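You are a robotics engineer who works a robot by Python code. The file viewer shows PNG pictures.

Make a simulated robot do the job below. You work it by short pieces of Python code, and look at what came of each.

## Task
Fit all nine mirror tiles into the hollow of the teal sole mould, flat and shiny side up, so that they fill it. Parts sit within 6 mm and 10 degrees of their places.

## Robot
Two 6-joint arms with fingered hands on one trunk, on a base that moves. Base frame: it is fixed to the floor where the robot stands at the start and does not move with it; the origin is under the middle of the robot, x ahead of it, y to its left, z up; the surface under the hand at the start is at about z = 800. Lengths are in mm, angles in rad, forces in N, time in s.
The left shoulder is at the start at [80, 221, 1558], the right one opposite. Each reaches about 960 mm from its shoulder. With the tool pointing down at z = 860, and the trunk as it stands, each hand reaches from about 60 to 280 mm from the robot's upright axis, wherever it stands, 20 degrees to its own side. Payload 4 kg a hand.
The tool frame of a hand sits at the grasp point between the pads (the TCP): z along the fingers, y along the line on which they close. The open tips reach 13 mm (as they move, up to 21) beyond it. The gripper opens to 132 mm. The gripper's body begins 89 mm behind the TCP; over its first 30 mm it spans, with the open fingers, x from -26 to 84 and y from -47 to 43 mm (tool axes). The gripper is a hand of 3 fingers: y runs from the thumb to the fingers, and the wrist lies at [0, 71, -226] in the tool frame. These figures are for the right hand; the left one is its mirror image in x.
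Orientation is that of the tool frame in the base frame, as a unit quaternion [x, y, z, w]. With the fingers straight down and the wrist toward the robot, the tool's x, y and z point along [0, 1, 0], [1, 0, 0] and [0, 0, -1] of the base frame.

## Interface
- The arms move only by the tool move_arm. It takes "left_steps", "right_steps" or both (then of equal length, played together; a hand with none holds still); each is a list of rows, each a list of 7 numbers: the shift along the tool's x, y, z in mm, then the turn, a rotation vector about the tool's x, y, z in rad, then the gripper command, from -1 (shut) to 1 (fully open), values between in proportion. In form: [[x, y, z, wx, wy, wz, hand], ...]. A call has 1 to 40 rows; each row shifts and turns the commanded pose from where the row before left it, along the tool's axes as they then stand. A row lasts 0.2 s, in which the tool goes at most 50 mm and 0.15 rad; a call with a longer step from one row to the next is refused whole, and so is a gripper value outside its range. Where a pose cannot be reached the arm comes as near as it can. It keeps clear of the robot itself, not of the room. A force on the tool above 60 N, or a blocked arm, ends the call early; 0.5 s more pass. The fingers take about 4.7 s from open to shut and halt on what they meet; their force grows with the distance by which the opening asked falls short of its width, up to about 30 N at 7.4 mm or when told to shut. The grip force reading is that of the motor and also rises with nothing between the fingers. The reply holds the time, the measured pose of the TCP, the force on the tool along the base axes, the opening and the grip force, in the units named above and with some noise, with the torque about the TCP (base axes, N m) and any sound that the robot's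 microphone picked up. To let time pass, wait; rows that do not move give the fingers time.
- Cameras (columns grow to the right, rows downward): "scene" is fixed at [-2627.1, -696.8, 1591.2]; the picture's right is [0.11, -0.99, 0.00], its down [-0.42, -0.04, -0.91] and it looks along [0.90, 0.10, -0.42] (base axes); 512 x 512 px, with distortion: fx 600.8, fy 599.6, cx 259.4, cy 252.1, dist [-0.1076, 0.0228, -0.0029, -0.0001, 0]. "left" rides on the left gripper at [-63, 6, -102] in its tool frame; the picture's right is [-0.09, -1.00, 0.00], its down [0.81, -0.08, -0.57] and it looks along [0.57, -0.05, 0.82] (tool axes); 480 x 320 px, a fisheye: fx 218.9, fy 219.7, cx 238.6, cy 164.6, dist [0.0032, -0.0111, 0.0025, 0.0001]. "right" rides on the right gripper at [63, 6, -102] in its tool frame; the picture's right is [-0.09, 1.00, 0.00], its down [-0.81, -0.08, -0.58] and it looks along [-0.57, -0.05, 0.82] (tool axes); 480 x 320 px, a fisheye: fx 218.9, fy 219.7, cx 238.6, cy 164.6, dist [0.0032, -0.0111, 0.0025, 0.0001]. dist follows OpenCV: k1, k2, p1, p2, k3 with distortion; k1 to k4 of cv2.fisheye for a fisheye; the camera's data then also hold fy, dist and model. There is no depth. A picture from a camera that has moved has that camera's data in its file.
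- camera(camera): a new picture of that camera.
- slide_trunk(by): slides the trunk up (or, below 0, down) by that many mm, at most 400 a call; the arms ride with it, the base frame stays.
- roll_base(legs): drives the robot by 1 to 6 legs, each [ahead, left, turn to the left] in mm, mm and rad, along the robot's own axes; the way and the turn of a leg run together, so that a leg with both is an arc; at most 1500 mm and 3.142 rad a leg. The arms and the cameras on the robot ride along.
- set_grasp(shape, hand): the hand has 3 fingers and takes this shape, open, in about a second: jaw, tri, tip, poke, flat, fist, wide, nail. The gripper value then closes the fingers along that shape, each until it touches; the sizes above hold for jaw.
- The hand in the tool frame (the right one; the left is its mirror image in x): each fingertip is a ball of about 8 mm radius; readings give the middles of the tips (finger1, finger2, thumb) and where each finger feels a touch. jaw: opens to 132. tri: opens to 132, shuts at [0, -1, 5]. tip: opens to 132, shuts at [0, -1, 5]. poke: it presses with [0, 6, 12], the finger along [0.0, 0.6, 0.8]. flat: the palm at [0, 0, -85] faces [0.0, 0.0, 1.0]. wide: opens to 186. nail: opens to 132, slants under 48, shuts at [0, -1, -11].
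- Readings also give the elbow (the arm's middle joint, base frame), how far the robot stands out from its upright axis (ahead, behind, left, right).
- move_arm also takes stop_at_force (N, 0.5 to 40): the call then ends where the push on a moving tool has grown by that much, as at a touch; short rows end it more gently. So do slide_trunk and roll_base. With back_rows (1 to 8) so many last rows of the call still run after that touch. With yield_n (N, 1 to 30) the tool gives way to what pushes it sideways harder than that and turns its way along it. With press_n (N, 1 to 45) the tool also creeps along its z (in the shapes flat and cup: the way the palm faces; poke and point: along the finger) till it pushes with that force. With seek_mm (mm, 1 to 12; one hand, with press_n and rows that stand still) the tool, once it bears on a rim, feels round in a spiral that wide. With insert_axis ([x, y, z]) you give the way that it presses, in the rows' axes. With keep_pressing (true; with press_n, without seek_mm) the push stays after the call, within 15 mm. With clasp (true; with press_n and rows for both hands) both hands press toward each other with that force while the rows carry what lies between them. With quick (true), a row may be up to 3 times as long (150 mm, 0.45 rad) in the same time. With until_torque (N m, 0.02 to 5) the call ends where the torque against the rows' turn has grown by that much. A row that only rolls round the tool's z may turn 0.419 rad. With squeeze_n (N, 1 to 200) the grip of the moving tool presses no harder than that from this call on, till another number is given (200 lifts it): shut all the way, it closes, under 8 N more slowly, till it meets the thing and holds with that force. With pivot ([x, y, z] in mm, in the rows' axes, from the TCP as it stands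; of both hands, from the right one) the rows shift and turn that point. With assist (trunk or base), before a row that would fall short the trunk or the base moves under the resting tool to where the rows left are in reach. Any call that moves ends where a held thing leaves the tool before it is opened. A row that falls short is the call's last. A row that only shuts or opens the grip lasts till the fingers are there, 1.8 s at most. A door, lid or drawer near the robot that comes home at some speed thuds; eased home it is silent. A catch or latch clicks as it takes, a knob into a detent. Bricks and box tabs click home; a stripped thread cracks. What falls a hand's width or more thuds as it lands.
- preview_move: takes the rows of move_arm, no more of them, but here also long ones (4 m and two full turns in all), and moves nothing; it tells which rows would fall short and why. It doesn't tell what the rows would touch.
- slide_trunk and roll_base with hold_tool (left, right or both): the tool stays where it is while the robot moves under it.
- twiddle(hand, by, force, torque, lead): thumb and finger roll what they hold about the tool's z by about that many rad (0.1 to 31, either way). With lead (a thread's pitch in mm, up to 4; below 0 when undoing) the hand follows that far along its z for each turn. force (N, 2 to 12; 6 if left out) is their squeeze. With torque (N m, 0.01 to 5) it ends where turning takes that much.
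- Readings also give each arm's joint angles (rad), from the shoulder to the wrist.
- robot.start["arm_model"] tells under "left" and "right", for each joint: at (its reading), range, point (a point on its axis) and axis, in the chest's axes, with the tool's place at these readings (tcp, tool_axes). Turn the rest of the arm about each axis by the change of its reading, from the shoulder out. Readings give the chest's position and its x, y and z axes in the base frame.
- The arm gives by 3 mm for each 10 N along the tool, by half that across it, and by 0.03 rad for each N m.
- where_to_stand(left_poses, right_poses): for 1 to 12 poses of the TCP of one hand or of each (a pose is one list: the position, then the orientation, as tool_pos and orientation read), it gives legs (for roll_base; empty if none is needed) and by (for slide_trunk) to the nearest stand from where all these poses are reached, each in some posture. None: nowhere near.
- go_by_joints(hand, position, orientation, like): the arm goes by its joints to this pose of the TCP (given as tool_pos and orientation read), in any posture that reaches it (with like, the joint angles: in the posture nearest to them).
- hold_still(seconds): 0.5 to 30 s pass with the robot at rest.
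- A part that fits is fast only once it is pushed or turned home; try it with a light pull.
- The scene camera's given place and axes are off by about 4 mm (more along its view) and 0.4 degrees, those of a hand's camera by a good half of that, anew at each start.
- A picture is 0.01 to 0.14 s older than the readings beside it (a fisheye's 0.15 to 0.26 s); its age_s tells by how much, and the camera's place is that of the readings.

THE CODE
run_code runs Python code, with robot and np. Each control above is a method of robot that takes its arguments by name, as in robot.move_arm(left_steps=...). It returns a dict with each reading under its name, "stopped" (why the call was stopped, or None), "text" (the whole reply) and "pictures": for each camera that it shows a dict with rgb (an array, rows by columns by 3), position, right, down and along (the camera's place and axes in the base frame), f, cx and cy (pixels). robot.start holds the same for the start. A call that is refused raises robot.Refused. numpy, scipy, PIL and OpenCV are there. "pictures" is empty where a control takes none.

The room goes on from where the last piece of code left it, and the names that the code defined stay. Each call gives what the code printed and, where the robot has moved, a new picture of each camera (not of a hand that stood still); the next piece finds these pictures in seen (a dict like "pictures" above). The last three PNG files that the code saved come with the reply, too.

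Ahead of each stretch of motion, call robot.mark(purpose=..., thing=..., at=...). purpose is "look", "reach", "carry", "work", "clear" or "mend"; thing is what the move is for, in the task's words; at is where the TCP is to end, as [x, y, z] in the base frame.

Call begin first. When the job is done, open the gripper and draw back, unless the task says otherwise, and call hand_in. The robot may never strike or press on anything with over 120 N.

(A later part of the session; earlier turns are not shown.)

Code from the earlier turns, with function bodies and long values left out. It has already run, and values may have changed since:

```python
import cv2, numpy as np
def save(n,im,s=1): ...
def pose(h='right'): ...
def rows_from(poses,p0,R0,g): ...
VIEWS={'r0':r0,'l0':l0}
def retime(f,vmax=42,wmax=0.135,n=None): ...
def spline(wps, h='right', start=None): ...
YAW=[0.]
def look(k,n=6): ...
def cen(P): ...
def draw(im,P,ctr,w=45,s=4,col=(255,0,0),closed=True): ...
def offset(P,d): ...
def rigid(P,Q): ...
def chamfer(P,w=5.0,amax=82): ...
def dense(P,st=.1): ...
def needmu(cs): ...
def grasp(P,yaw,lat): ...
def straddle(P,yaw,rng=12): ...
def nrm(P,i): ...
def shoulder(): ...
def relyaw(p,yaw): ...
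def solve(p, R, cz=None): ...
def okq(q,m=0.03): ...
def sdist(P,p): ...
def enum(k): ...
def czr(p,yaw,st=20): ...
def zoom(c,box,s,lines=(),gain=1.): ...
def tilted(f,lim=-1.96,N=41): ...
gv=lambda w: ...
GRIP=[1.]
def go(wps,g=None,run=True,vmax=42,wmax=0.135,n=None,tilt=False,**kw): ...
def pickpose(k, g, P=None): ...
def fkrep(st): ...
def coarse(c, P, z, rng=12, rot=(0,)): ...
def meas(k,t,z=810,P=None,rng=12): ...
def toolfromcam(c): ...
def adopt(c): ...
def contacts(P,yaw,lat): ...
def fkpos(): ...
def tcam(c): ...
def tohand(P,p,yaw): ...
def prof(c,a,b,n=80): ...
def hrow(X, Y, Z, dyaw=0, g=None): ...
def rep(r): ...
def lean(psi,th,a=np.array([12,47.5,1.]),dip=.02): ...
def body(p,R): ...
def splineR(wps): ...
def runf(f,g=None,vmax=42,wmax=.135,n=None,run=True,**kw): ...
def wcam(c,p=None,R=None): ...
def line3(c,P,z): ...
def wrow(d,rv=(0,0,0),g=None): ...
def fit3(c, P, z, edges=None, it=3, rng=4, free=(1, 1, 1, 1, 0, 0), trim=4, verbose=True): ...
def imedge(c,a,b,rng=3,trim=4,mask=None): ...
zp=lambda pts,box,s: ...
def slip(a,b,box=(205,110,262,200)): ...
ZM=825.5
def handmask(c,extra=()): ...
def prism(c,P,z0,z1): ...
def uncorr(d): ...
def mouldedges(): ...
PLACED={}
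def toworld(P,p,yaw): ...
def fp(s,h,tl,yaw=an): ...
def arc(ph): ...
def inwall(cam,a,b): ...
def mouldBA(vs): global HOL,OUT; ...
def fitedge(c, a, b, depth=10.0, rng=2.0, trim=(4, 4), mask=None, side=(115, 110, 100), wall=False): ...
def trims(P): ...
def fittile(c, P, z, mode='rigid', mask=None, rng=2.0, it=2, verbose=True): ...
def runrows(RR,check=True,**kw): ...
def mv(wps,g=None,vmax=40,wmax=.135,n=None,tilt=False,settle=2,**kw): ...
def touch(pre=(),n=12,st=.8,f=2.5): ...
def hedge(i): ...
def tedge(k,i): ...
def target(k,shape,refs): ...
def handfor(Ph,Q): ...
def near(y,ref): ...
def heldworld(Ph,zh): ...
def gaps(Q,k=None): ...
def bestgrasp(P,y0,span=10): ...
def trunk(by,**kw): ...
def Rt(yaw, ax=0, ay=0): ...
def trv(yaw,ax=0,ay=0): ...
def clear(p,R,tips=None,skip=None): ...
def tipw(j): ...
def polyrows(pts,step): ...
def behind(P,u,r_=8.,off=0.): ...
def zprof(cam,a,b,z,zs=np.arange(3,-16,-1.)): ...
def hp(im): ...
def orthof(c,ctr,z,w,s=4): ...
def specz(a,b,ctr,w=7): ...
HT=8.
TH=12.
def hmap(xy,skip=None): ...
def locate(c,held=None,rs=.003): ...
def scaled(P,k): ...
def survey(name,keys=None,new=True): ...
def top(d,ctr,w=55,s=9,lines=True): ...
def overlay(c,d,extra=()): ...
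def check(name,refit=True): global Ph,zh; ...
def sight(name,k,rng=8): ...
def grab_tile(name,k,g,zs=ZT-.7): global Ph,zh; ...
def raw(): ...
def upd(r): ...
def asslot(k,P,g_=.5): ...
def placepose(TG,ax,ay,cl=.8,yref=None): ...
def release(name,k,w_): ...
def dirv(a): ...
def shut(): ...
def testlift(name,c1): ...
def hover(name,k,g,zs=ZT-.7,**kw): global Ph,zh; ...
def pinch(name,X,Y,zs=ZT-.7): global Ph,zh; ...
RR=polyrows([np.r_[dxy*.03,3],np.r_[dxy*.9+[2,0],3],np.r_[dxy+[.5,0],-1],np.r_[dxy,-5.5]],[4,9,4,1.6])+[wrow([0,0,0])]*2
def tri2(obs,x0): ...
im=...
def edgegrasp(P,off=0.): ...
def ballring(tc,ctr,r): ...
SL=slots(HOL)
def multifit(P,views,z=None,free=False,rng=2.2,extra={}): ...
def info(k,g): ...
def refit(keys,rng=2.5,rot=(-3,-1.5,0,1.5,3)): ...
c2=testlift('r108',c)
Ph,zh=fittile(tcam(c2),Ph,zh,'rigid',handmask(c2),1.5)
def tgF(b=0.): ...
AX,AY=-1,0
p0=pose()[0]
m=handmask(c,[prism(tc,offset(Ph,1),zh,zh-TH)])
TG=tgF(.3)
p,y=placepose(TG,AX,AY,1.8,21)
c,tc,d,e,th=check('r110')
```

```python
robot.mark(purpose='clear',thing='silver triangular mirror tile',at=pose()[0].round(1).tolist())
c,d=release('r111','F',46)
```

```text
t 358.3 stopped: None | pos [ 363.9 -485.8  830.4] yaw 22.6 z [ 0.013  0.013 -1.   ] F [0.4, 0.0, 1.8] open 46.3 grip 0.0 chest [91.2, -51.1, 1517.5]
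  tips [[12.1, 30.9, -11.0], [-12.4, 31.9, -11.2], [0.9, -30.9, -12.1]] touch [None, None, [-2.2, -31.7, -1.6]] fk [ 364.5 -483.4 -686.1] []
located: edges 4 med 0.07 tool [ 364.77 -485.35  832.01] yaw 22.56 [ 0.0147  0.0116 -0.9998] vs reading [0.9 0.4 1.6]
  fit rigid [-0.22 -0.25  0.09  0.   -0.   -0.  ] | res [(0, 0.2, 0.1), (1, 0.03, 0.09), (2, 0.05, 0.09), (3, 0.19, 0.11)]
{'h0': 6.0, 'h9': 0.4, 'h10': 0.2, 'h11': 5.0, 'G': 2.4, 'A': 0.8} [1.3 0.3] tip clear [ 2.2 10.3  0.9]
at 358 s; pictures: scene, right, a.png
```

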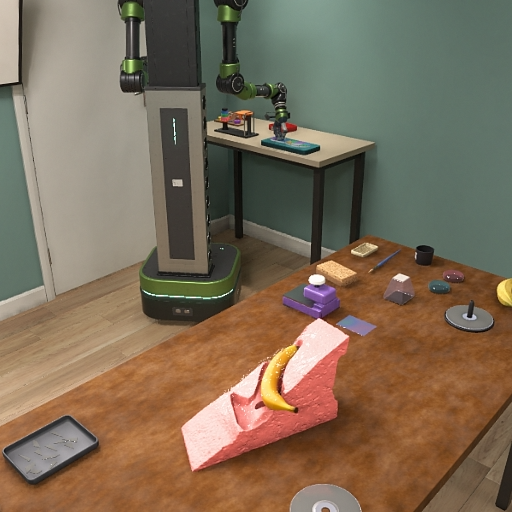

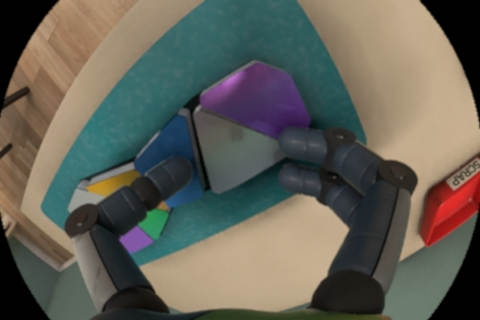

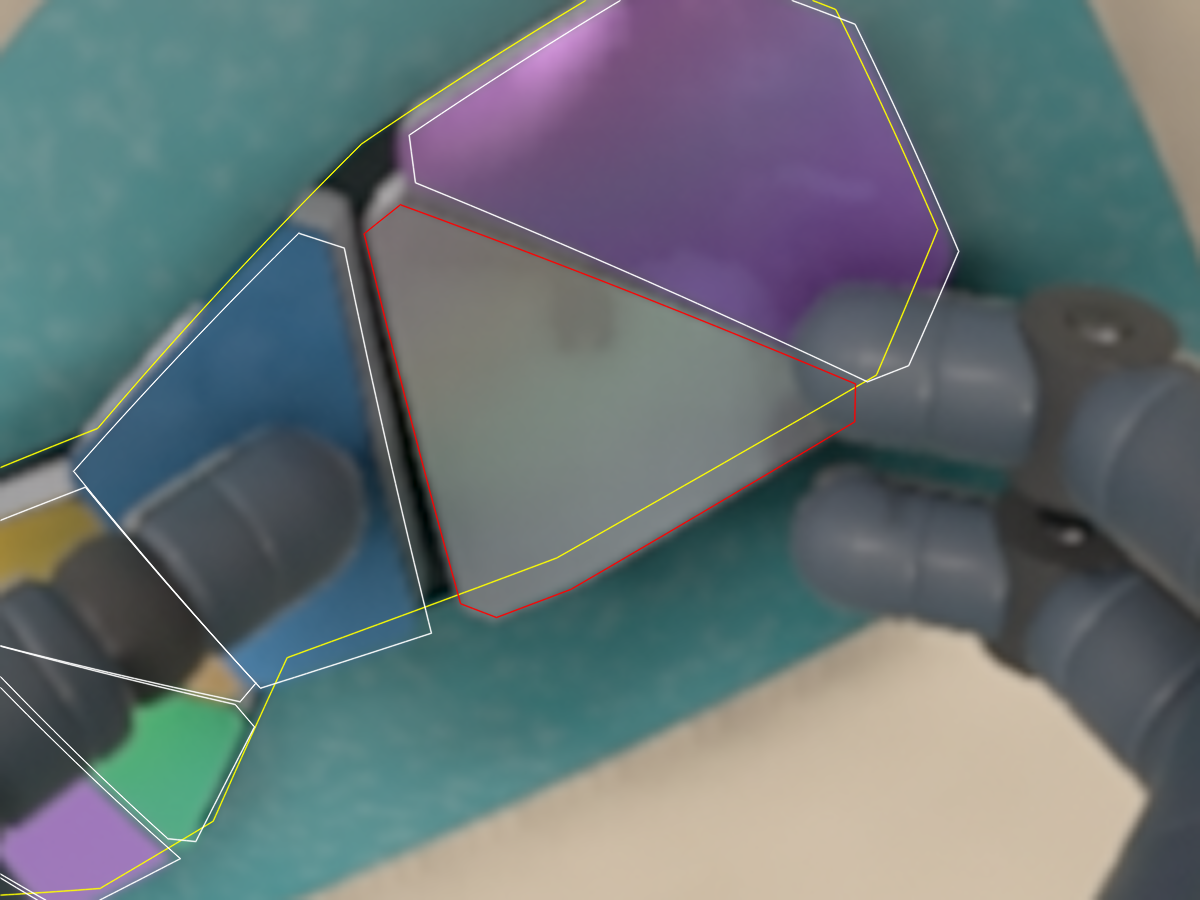

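```python
raw(); p=pose()[0]; y0=YAW[0]; E_=(350,-540,900)
robot.mark(purpose='clear',thing='teal sole mould',at=list(map(float,E_)))
f_=spline([(p+[0,0,14],y0),(E_,40)]); RR=rows_from(retime(f_,20,.135,None),*pose(),None)
for i,r_ in enumerate(RR): r_[6]=GRIP[0] if i<2 else 1.
runrows(RR+[[0.]*6+[1.]]*3); YAW[0]=40
c=look('r112',8); d=locate(c); m=handmask(c); refit('BECHDIGAF',0)
im=top(d,(318,-536),110,5,False); save('a.png',im)
im=top(d,(318,-536),110,5)
for k in SL: draw(im,SL[k],(318,-536),110,5,(255,255,255))
save('b.png',im)
```

```text
Traceback (most recent call last):
  File "code160", line 3, in <module>
    f_=spline([(p+[0,0,14],y0),(E_,40)]); RR=rows_from(retime(f_,20,.135,None),*pose(),None)
                                             ~~~~~~~~~^^^^^^^^^^^^^^^^^^^^^^^^^^^^^^^^^^^^^^
  File "code6", line 7, in rows_from
    return [[float(x) for x in r] for r in rows]
             ~~~~~^^^
TypeError: float() argument must be a string or a real number, not 'NoneType'
at 358 s; pictures: none, as the robot has not moved
```

```python
RR=rows_from(retime(f_,20,.135,None),*pose(),1.)
for r_ in RR[:3]: r_[6]=GRIP[0]
runrows(RR+[[0.]*6+[1.]]*3); YAW[0]=40
c=look('r112',8); d=locate(c); m=handmask(c); refit('BECHDIGAF',0)
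im=top(d,(318,-536),110,5,False); save('a.png',im)
im=top(d,(318,-536),110,5)
for k in SL: draw(im,SL[k],(318,-536),110,5,(255,255,255))
save('b.png',im)
```

```text
t 360.4 stopped: None | pos [ 350.5 -540.3  901.2] yaw 39.9 z [ 0.003 -0.004 -1.   ] F [-0.1, 0.5, 0.5] open 131.9 grip 0.0 chest [91.2, -51.3, 1517.5]
  tips [[12.4, 74.9, 5.2], [-11.9, 74.3, 5.3], [0.2, -75.1, 4.1]] touch None fk [ 350.2 -539.  -615.6] []
located: edges 4 med 0.07 tool [ 351.04 -539.97  900.81] yaw 39.73 [ 0.0041 -0.0021 -1.    ] vs reading [ 0.5  0.3 -0.4]
  fit rigid [-0.08 -0.04 -0.01 -0.   -0.   -0.  ] | res [(0, -0.23, 0.1), (1, 0.1, 0.09), (2, -0.18, 0.1), (3, -0.02, 0.1)]
  fit rigid [-0.39 -1.19  0.44 -0.   -0.    0.  ] | res [(1, -0.48, 0.17), (2, -0.13, 0.1), (3, -0.22, 0.14)]
  fit rigid [-0.46  0.02  0.38 -0.    0.    0.  ] | res [(0, -0.17, 0.08), (1, -0.09, 0.11), (2, -0.29, 0.09), (3, -0.29, 0.38)]
  fit rigid [ 0.27  0.61  0.08  0.   -0.   -0.  ] | res [(0, 0.36, 0.14), (1, 0.03, 0.1), (2, 0.39, 0.14), (3, 0.04, 0.08)]
  fit rigid [-0.49  0.06  0.3   0.   -0.   -0.  ] | res [(0, 0.08, 0.09), (1, 0.35, 0.14), (2, 0.5, 0.14)]
  fit rigid [ 0.1  -0.26 -0.37  0.   -0.    0.  ] | res [(1, 0.0, 0.13), (2, 0.0, 0.23)]
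  fit rigid [-0.43 -0.45  0.28  0.    0.   -0.  ] | res [(0, 1.64, 0.27), (1, 1.09, 0.19), (2, 0.06, 0.09), (3, 0.15, 0.16)]
  fit rigid [-0.26  0.47  0.31  0.    0.   -0.  ] | res [(0, 0.1, 0.09), (1, -0.14, 0.09), (2, 0.05, 0.08), (3, 0.04, 0.1), (4, -0.06, 0.09)]
  fit rigid [ 0.56  0.66  0.23  0.    0.   -0.  ] | res [(0, 0.3, 0.16), (1, 0.03, 0.09), (2, 0.02, 0.09), (3, 0.11, 0.15)]
B {'h3': 0.5, 'h4': -0.1, 'h5': 4.4, 'E': 1.0, 'C': -0.5, 'H': 0.8} off slot [ 0.1 -0.7] -1.2 deg
E {'h4': 4.7, 'h5': -1.2, 'h6': -0.9, 'B': 1.1, 'C': 7.0, 'H': -0.3} off slot [-0.1 -1.6] 0.6 deg
C {'h1': 2.8, 'h2': -0.6, 'h3': -1.1, 'B': -0.5, 'E': 7.0, 'H': 0.1, 'D': 6.2, 'I': 0.2} off slot [-1.3 -1.2] -0.7 deg
H {'h6': 2.4, 'h7': 2.5, 'B': 0.8, 'E': -0.2, 'C': 0.1, 'D': 0.7, 'I': 4.6} off slot [-2.5 -1. ] -1.9 deg
D {'h8': 1.8, 'C': 6.2, 'H': 0.7, 'I': -0.1, 'G': 5.6} off slot [-1.8 -1.9] -1.3 deg
I {'h1': 3.8, 'h8': 3.5, 'C': 0.2, 'H': 4.6, 'D': -0.1, 'G': -0.7} off slot [ 2.7 -2.4] -1.1 deg
G {'h0': 0.4, 'h1': 0.8, 'h9': 1.6, 'D': 5.6, 'I': -0.6, 'F': 3.9} off slot [-2.  -1.6] -0.3 deg
A {'h10': 5.6, 'h11': 0.5, 'h12': -0.6, 'h13': -0.7, 'h14': -0.2, 'F': 0.6} off slot [0.1 1.4] 1.1 deg
F {'h9': 0.3, 'h10': -0.0, 'h11': 4.0, 'G': 3.9, 'A': 0.6} off slot [1.1 0.9] 2.4 deg
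at 360 s; pictures: scene, right, a.png, b.png
```

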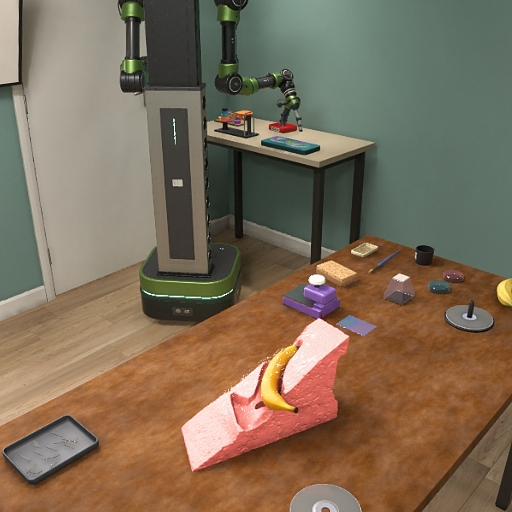

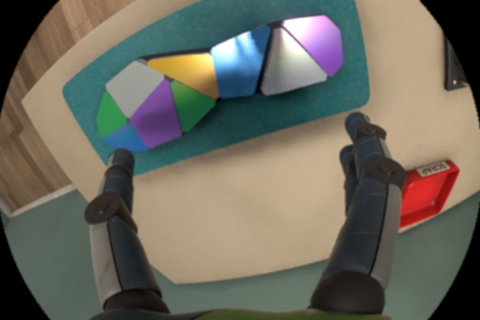

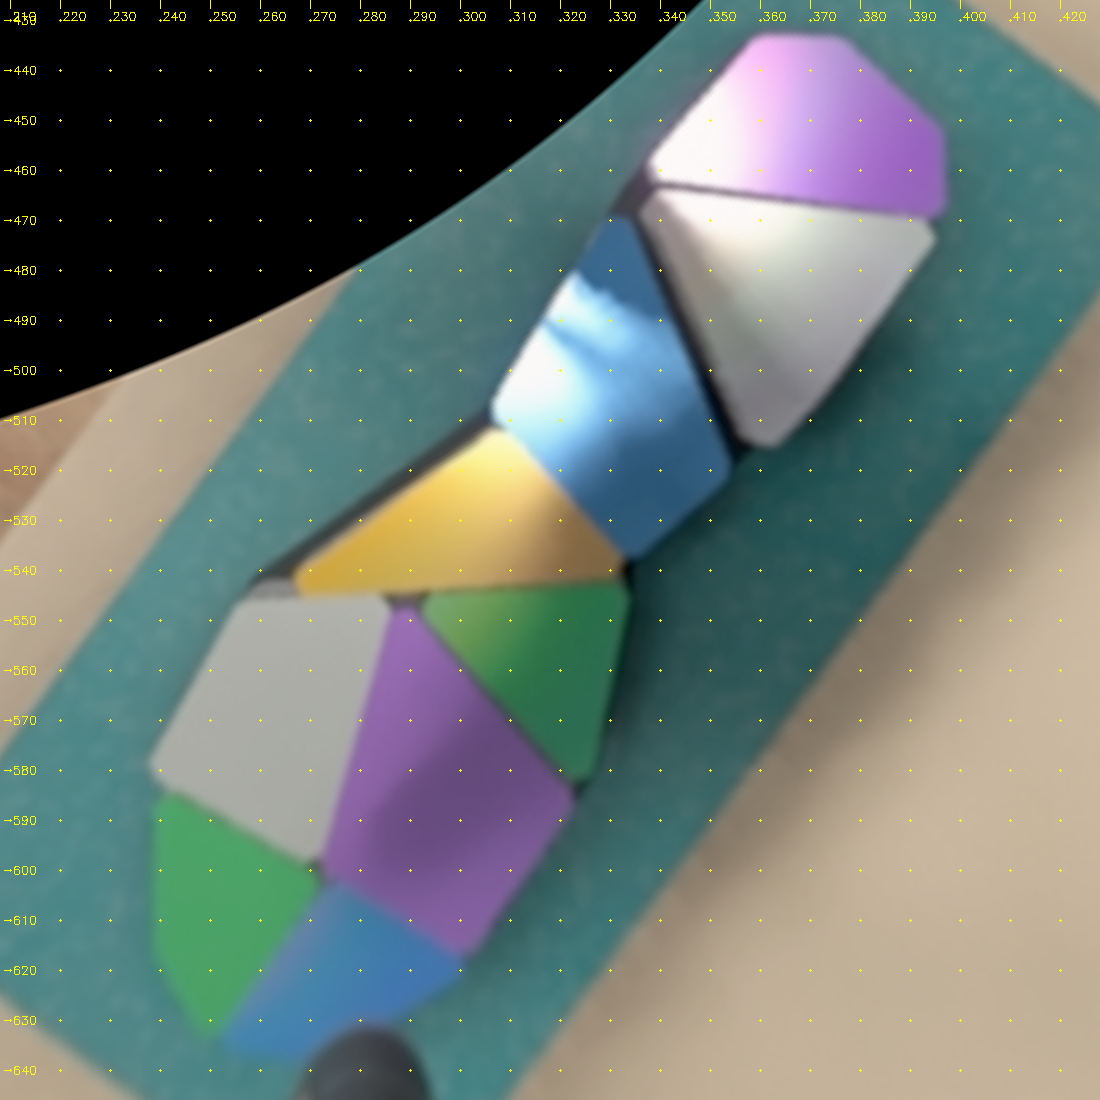

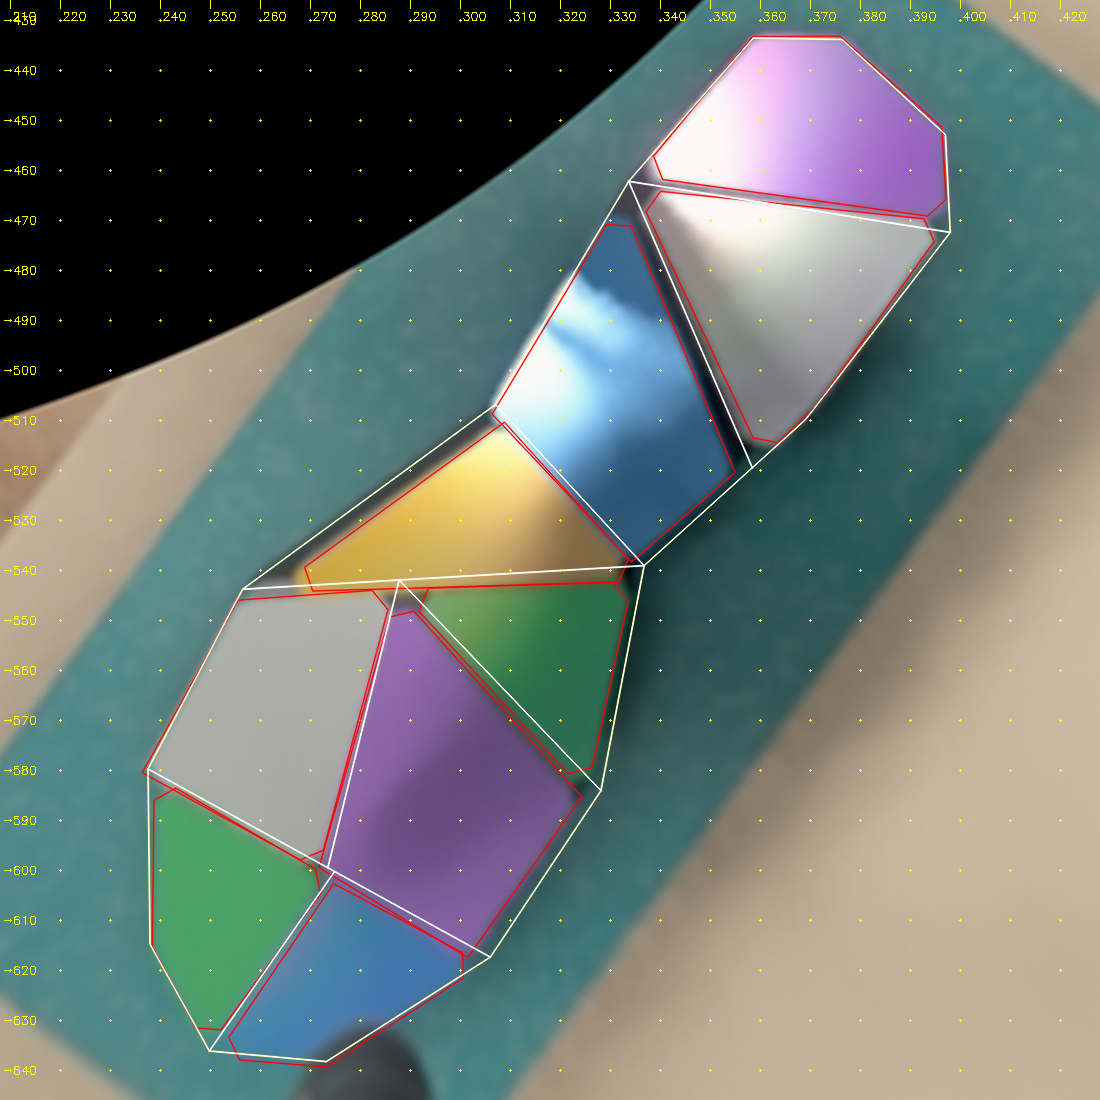

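```python
for k,vs in dict(F=['r111','r112'],A=['r105','r111','r112'],G=['r97','r111','r112'],I=['r97','r111','r112'],D=['r97','r112','r85'],H=['r97','r112','r85','r74'],C=['r97','r112','r70'],B=['r70','r74','r112'],E=['r62','r74','r112']).items():
    Q,z=multifit(PLACED[k],vs,free=True,rng=1.5); print('==',k,'top over rim %.1f'%(z-ZM),'off',(cen(Q)-cen(SL[k])).round(1),'%.1f deg'%np.degrees(rigid(SL[k],Q)[0]))
save('a.png',np.hstack([top(VIEWS[v]['cam'],(365,-480),45,7) for v in ('r111','r112')]))
s0=robot.start['pictures']['scene']['rgb']; s1=robot.camera(camera='scene')['pictures']['scene']['rgb']
save('b.png',np.hstack([s0[85:185,195:385],s1[85:185,195:385]]),4)
```

```text
multi [ 0.04 -0.49 -0.99 -1.35  0.93  1.53 -0.25 -0.17  0.22] [('r111', 0, 0.04), ('r111', 1, -0.13), ('r111', 2, -0.04), ('r111', 3, -0.1), ('r112', 0, -0.36), ('r112', 1, 0.13), ('r112', 2, 0.07), ('r112', 3, 0.37)]
== F top over rim 8.2 off [0.6 0.3] 2.7 deg
multi [-0.11 -0.82  0.35 -1.07  0.28 -0.49  0.79  0.13 -0.22  0.36 -0.1 ] [('r105', 0, -0.03), ('r105', 1, 0.11), ('r105', 2, 0.06), ('r105', 3, -0.24), ('r105', 4, 0.05), ('r111', 1, -0.31), ('r111', 2, -0.42), ('r111', 3, 0.18), ('r112', 0, 0.03), ('r112', 1, 0.28), ('r112', 2, 0.28), ('r112', 3, 0.01), ('r112', 4, -0.43)]
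== A top over rim 7.9 off [0.2 1.1] -0.2 deg
multi [-0.26  1.91 -0.85  0.6  -1.04 -1.91 -0.09 -0.64 -0.97] [('r97', 0, -0.92), ('r97', 1, -0.21), ('r97', 2, 0.18), ('r97', 3, 0.18), ('r111', 0, 0.08), ('r111', 2, 0.19), ('r111', 3, -1.19), ('r112', 0, 0.16), ('r112', 1, 1.24), ('r112', 2, -0.23), ('r112', 3, 0.27)]
== G top over rim 7.0 off [-2.5 -1.6] -1.1 deg
multi [-1.32  0.3  -0.6  -0.65 -1.58 -1.41 -0.78] [('r97', 0, 0.06), ('r97', 1, -0.15), ('r97', 2, 0.27), ('r111', 1, 0.16), ('r112', 0, -0.88), ('r112', 1, 0.12), ('r112', 2, -0.17)]
== I top over rim 7.2 off [ 1.6 -3. ] -0.4 deg
multi [-0.1  -1.29  0.46  0.3  -0.36  0.07 -0.16] [('r97', 0, 1.0), ('r97', 1, -0.27), ('r97', 2, 0.04), ('r112', 0, -0.21), ('r112', 1, 0.07), ('r112', 2, -0.02)]
== D top over rim 7.8 off [-1.8 -2.2] -1.6 deg
multi [-0.35 -0.45 -0.52 -1.12 -0.39 -0.83 -0.29 -0.33 -0.41] [('r97', 0, 0.21), ('r97', 1, 0.34), ('r97', 2, -0.06), ('r97', 3, -0.1), ('r112', 0, -0.11), ('r112', 1, 0.01), ('r112', 2, 0.86), ('r112', 3, -0.14), ('r74', 0, 0.05), ('r74', 1, -0.05), ('r74', 2, -0.05), ('r74', 3, 0.17)]
== H top over rim 7.6 off [-2.8 -1.7] -2.2 deg
multi [ 0.64  0.12  0.49  0.5   0.13  0.24  0.66 -0.3   0.36] [('r97', 0, 0.09), ('r97', 1, -0.02), ('r97', 2, 0.29), ('r97', 3, -0.01), ('r112', 0, 0.17), ('r112', 1, 0.09), ('r112', 2, -0.63), ('r112', 3, -0.16), ('r70', 0, -0.15), ('r70', 1, -0.07), ('r70', 2, 0.05), ('r70', 3, 0.01)]
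== C top over rim 8.4 off [-0.8 -1.1] -1.3 deg
multi [ 0.51 -0.03  0.64 -0.48  0.5   0.48 -0.44  0.87  0.7 ] [('r70', 0, -0.12), ('r70', 1, -0.14), ('r70', 2, 0.04), ('r70', 3, 0.25), ('r74', 0, 0.11), ('r74', 1, 0.05), ('r74', 2, -0.08), ('r74', 3, -0.16), ('r112', 0, 0.02), ('r112', 1, 0.06), ('r112', 2, 0.07), ('r112', 3, 0.04)]
== B top over rim 8.7 off [ 0.3 -0.4] -0.4 deg
multi [-0.05 -1.33 -2.46 -1.93 -1.24 -2.73  0.46 -1.49 -2.48] [('r62', 0, 0.35), ('r62', 1, 0.25), ('r62', 2, 0.07), ('r74', 0, -0.16), ('r74', 1, -0.08), ('r74', 2, -0.09), ('r74', 3, -0.07), ('r112', 2, 0.07), ('r112', 3, 0.44)]
== E top over rim 5.5 off [-0.6 -3.3] -1.4 deg
at 360 s; pictures: a.png, b.png
```

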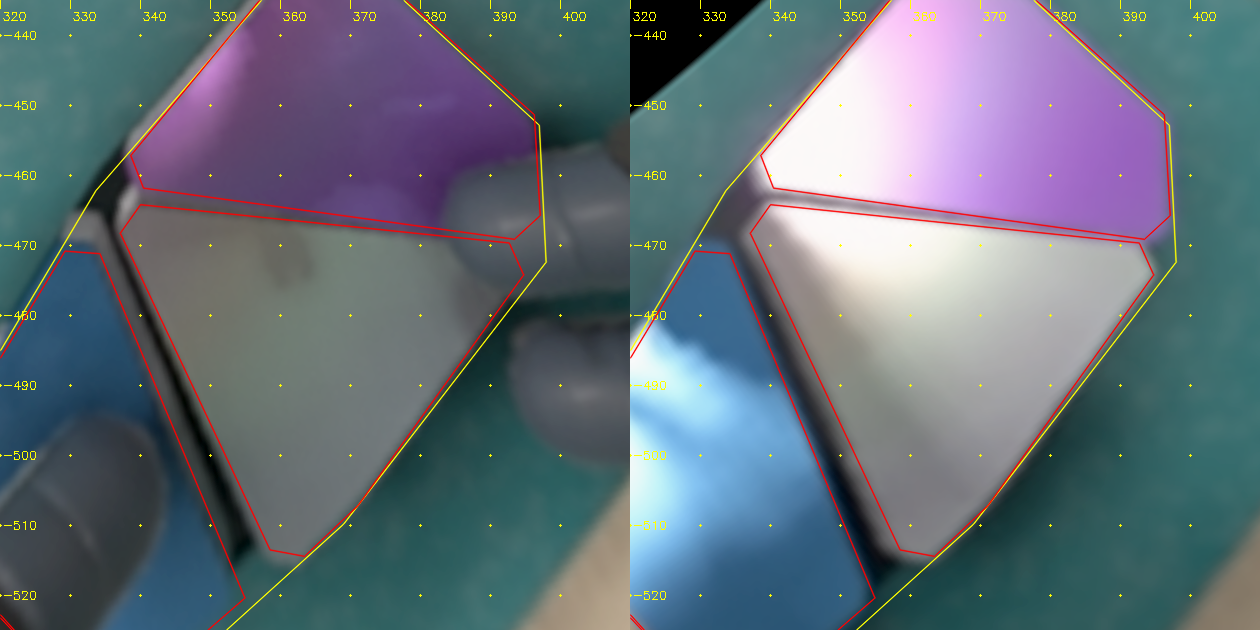

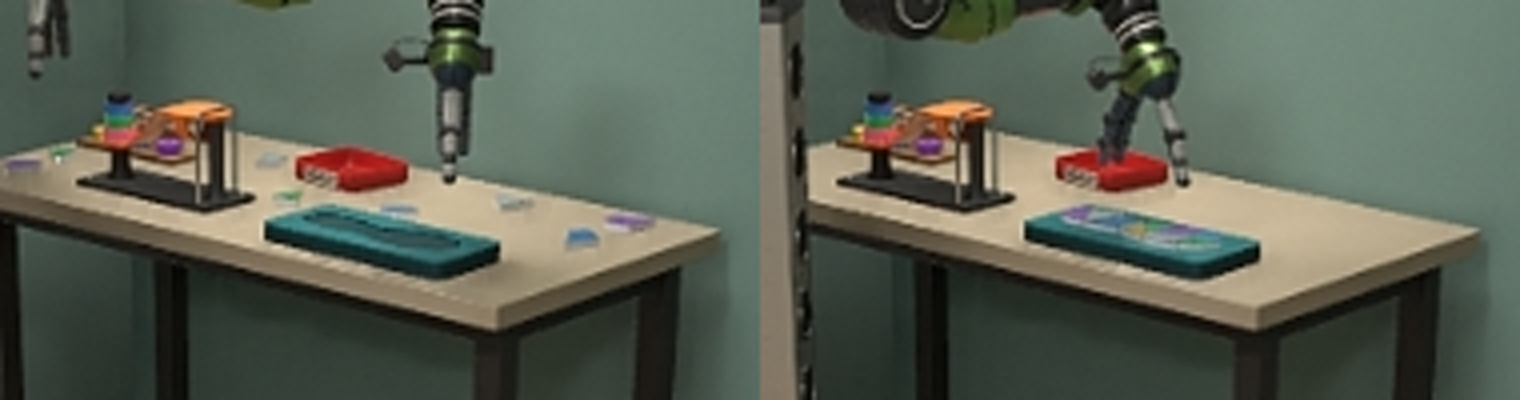

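```python
raw(); robot.mark(purpose='clear',thing='teal sole mould',at=(pose()[0]+[0,0,62]).round(1).tolist())
trunk(62)
c=look('r113',8); d=locate(c); m=handmask(c); refit('BECHDIGAF',0)
Q,z=multifit(PLACED['E'],['r62','r74','r81','r104','r113'],rng=1.5); print('E top over rim',z-ZM,cen(Q)-cen(SL['E']))
save('a.png',top(d,(318,-536),115,4,False))
```

```text
t 361.8 stopped: None | pos [ 350.8 -538.8  962.7] yaw 39.7 z [ 0.002 -0.001 -1.   ] F [-0.2, 0.7, 0.0] open 131.9 grip 0.0 chest [91.7, -51.1, 1579.6]
  tips [[12.4, 74.9, 5.2], [-11.9, 74.3, 5.3], [0.2, -75.1, 4.1]] touch None fk [ 350.  -538.8 -616.3] []
located: edges 4 med 0.08 tool [ 350.66 -539.67  961.62] yaw 39.88 [-0.0002 -0.0029 -1.    ] vs reading [-0.1 -0.9 -1.1]
  fit rigid [-0.04 -0.07  0.01 -0.   -0.   -0.  ] | res [(0, -0.2, 0.1), (1, 0.08, 0.09), (2, -0.15, 0.1), (3, -0.03, 0.1)]
  fit rigid [-0.7   0.62 -0.81 -0.    0.    0.  ] | res [(0, -0.07, 0.12), (1, -0.14, 0.11), (2, -0.13, 0.12), (3, -0.25, 0.14)]
  fit rigid [ 0.06 -0.12 -0.16 -0.    0.    0.  ] | res [(0, -0.03, 0.08), (1, -0.04, 0.11), (2, -0.05, 0.09), (3, -0.57, 0.55)]
  fit rigid [-0.3  -0.52 -0.04 -0.   -0.    0.  ] | res [(0, -0.05, 0.13), (1, -0.23, 0.11), (2, -0.72, 0.21), (3, -0.14, 0.09)]
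  fit rigid [-0.35 -1.81 -0.19 -0.   -0.    0.  ] | res [(0, -0.1, 0.11), (1, -0.22, 0.13), (2, -0.72, 0.19)]
  fit rigid [-1.17 -0.24 -0.42 -0.   -0.   -0.  ] | res [(0, -0.18, 0.22), (1, -0.0, 0.11), (2, -0.06, 0.28)]
  fit rigid [ 0.09  0.02  0.14  0.    0.   -0.  ] | res [(0, 1.25, 0.27), (1, 0.38, 0.22), (2, 0.06, 0.1), (3, 0.08, 0.18)]
  fit rigid [ 0.24 -0.04 -0.26  0.    0.    0.  ] | res [(0, 0.09, 0.09), (1, -0.09, 0.08), (2, 0.17, 0.08), (3, 0.01, 0.09), (4, 0.22, 0.1)]
  fit rigid [-1.55 -1.99 -0.34  0.    0.   -0.  ] | res [(0, 0.44, 0.13), (1, -0.0, 0.09), (2, 0.15, 0.08), (3, 1.58, 0.18)]
B {'h3': 0.4, 'h4': -0.1, 'h5': 4.3, 'E': 0.5, 'C': -0.4, 'H': 0.4} off slot [ 0.1 -0.8] -1.1 deg
E {'h4': 4.3, 'h5': -0.5, 'h6': -0.4, 'B': 0.5, 'C': 6.2, 'H': -0.5} off slot [-0.8 -1. ] -1.3 deg
C {'h1': 3.0, 'h2': -0.6, 'h3': -1.2, 'B': -0.4, 'E': 6.2, 'H': -0.0, 'D': 5.9, 'I': 0.6} off slot [-1.2 -1.4] -1.0 deg
H {'h6': 2.1, 'h7': 2.4, 'B': 0.4, 'E': -0.5, 'C': -0.0, 'D': -0.0, 'I': 5.1} off slot [-2.8 -1.5] -2.0 deg
D {'h7': 4.7, 'h8': 1.7, 'C': 5.9, 'H': -0.0, 'I': 1.1, 'G': 7.4} off slot [-2.1 -3.7] -1.8 deg
I {'h1': 2.8, 'h8': 4.5, 'C': 0.6, 'H': 5.1, 'D': 1.1, 'G': 0.2} off slot [ 1.5 -2.7] -2.0 deg
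G {'h0': 0.5, 'h1': 0.9, 'h9': 1.6, 'D': 7.4, 'I': 0.2, 'F': 2.1} off slot [-1.9 -1.5] 0.0 deg
A {'h10': 5.3, 'h11': 0.4, 'h12': -0.6, 'h13': -0.6, 'h14': 0.0, 'F': 2.9} off slot [0.3 1.4] 0.5 deg
F {'h0': 5.8, 'h9': 0.2, 'h10': 0.2, 'G': 2.1, 'A': 2.9} off slot [-0.5 -1.1] 1.6 deg
multi [-0.44  0.11 -0.13 -0.  ] [('r62', 0, 0.14), ('r62', 1, 0.5), ('r62', 2, 0.69), ('r62', 3, -0.6), ('r74', 0, -0.1), ('r74', 1, -0.13), ('r74', 2, -0.26), ('r74', 3, 0.59), ('r104', 1, 0.07), ('r104', 2, -0.18), ('r104', 3, 0.14), ('r113', 0, 0.02), ('r113', 1, 0.08), ('r113', 2, -0.02), ('r113', 3, -0.58)]
E top over rim 7.997602296672085 [-1.24522819 -0.8888895 ]
at 362 s; pictures: scene, right, left, a.png
```

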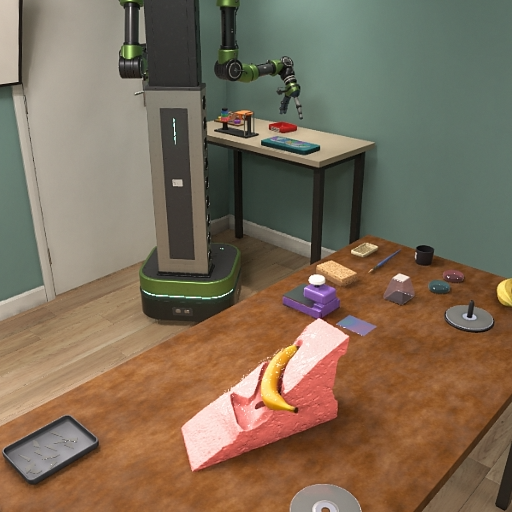

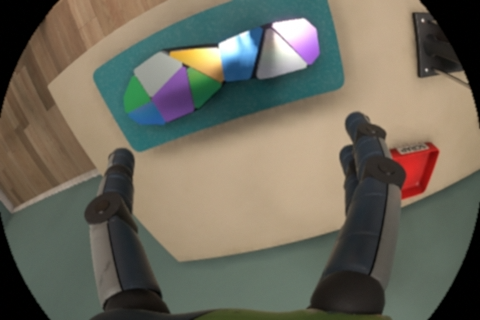

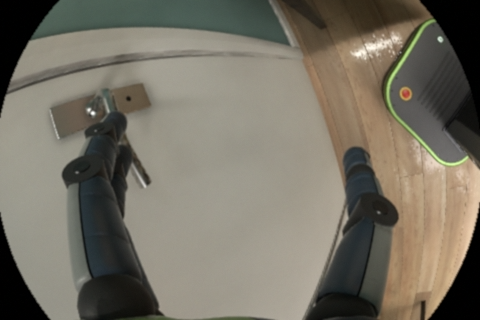

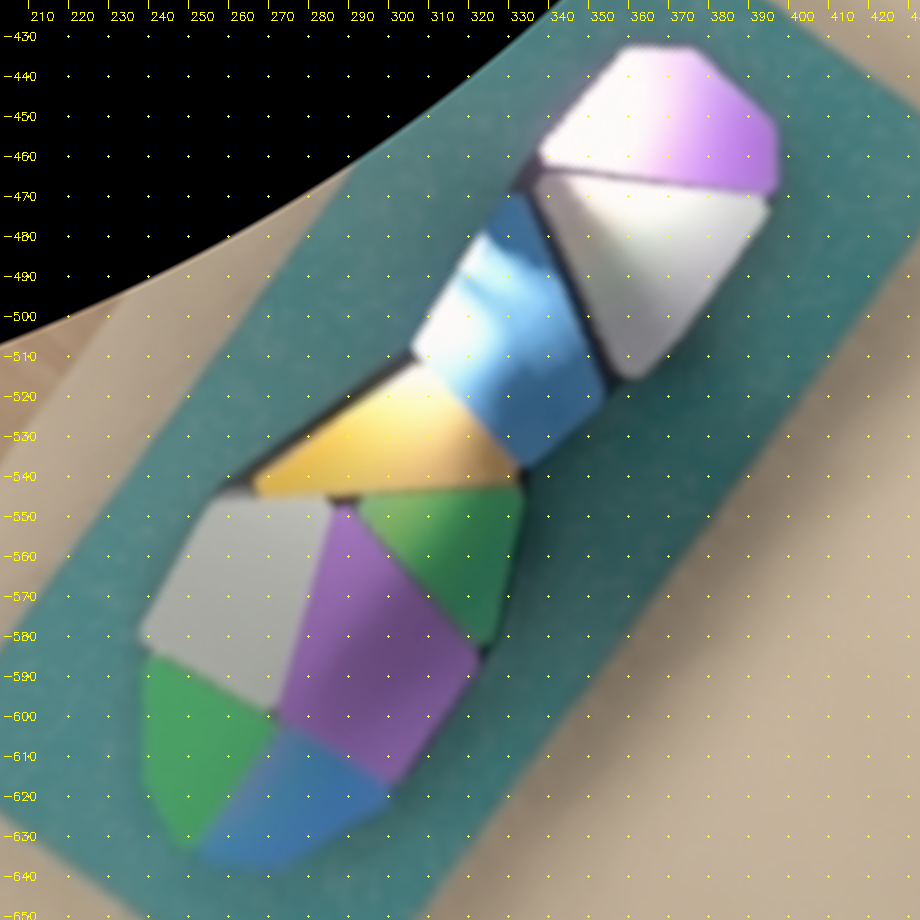

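Request:
hand_in()

```text
Handed in.
```

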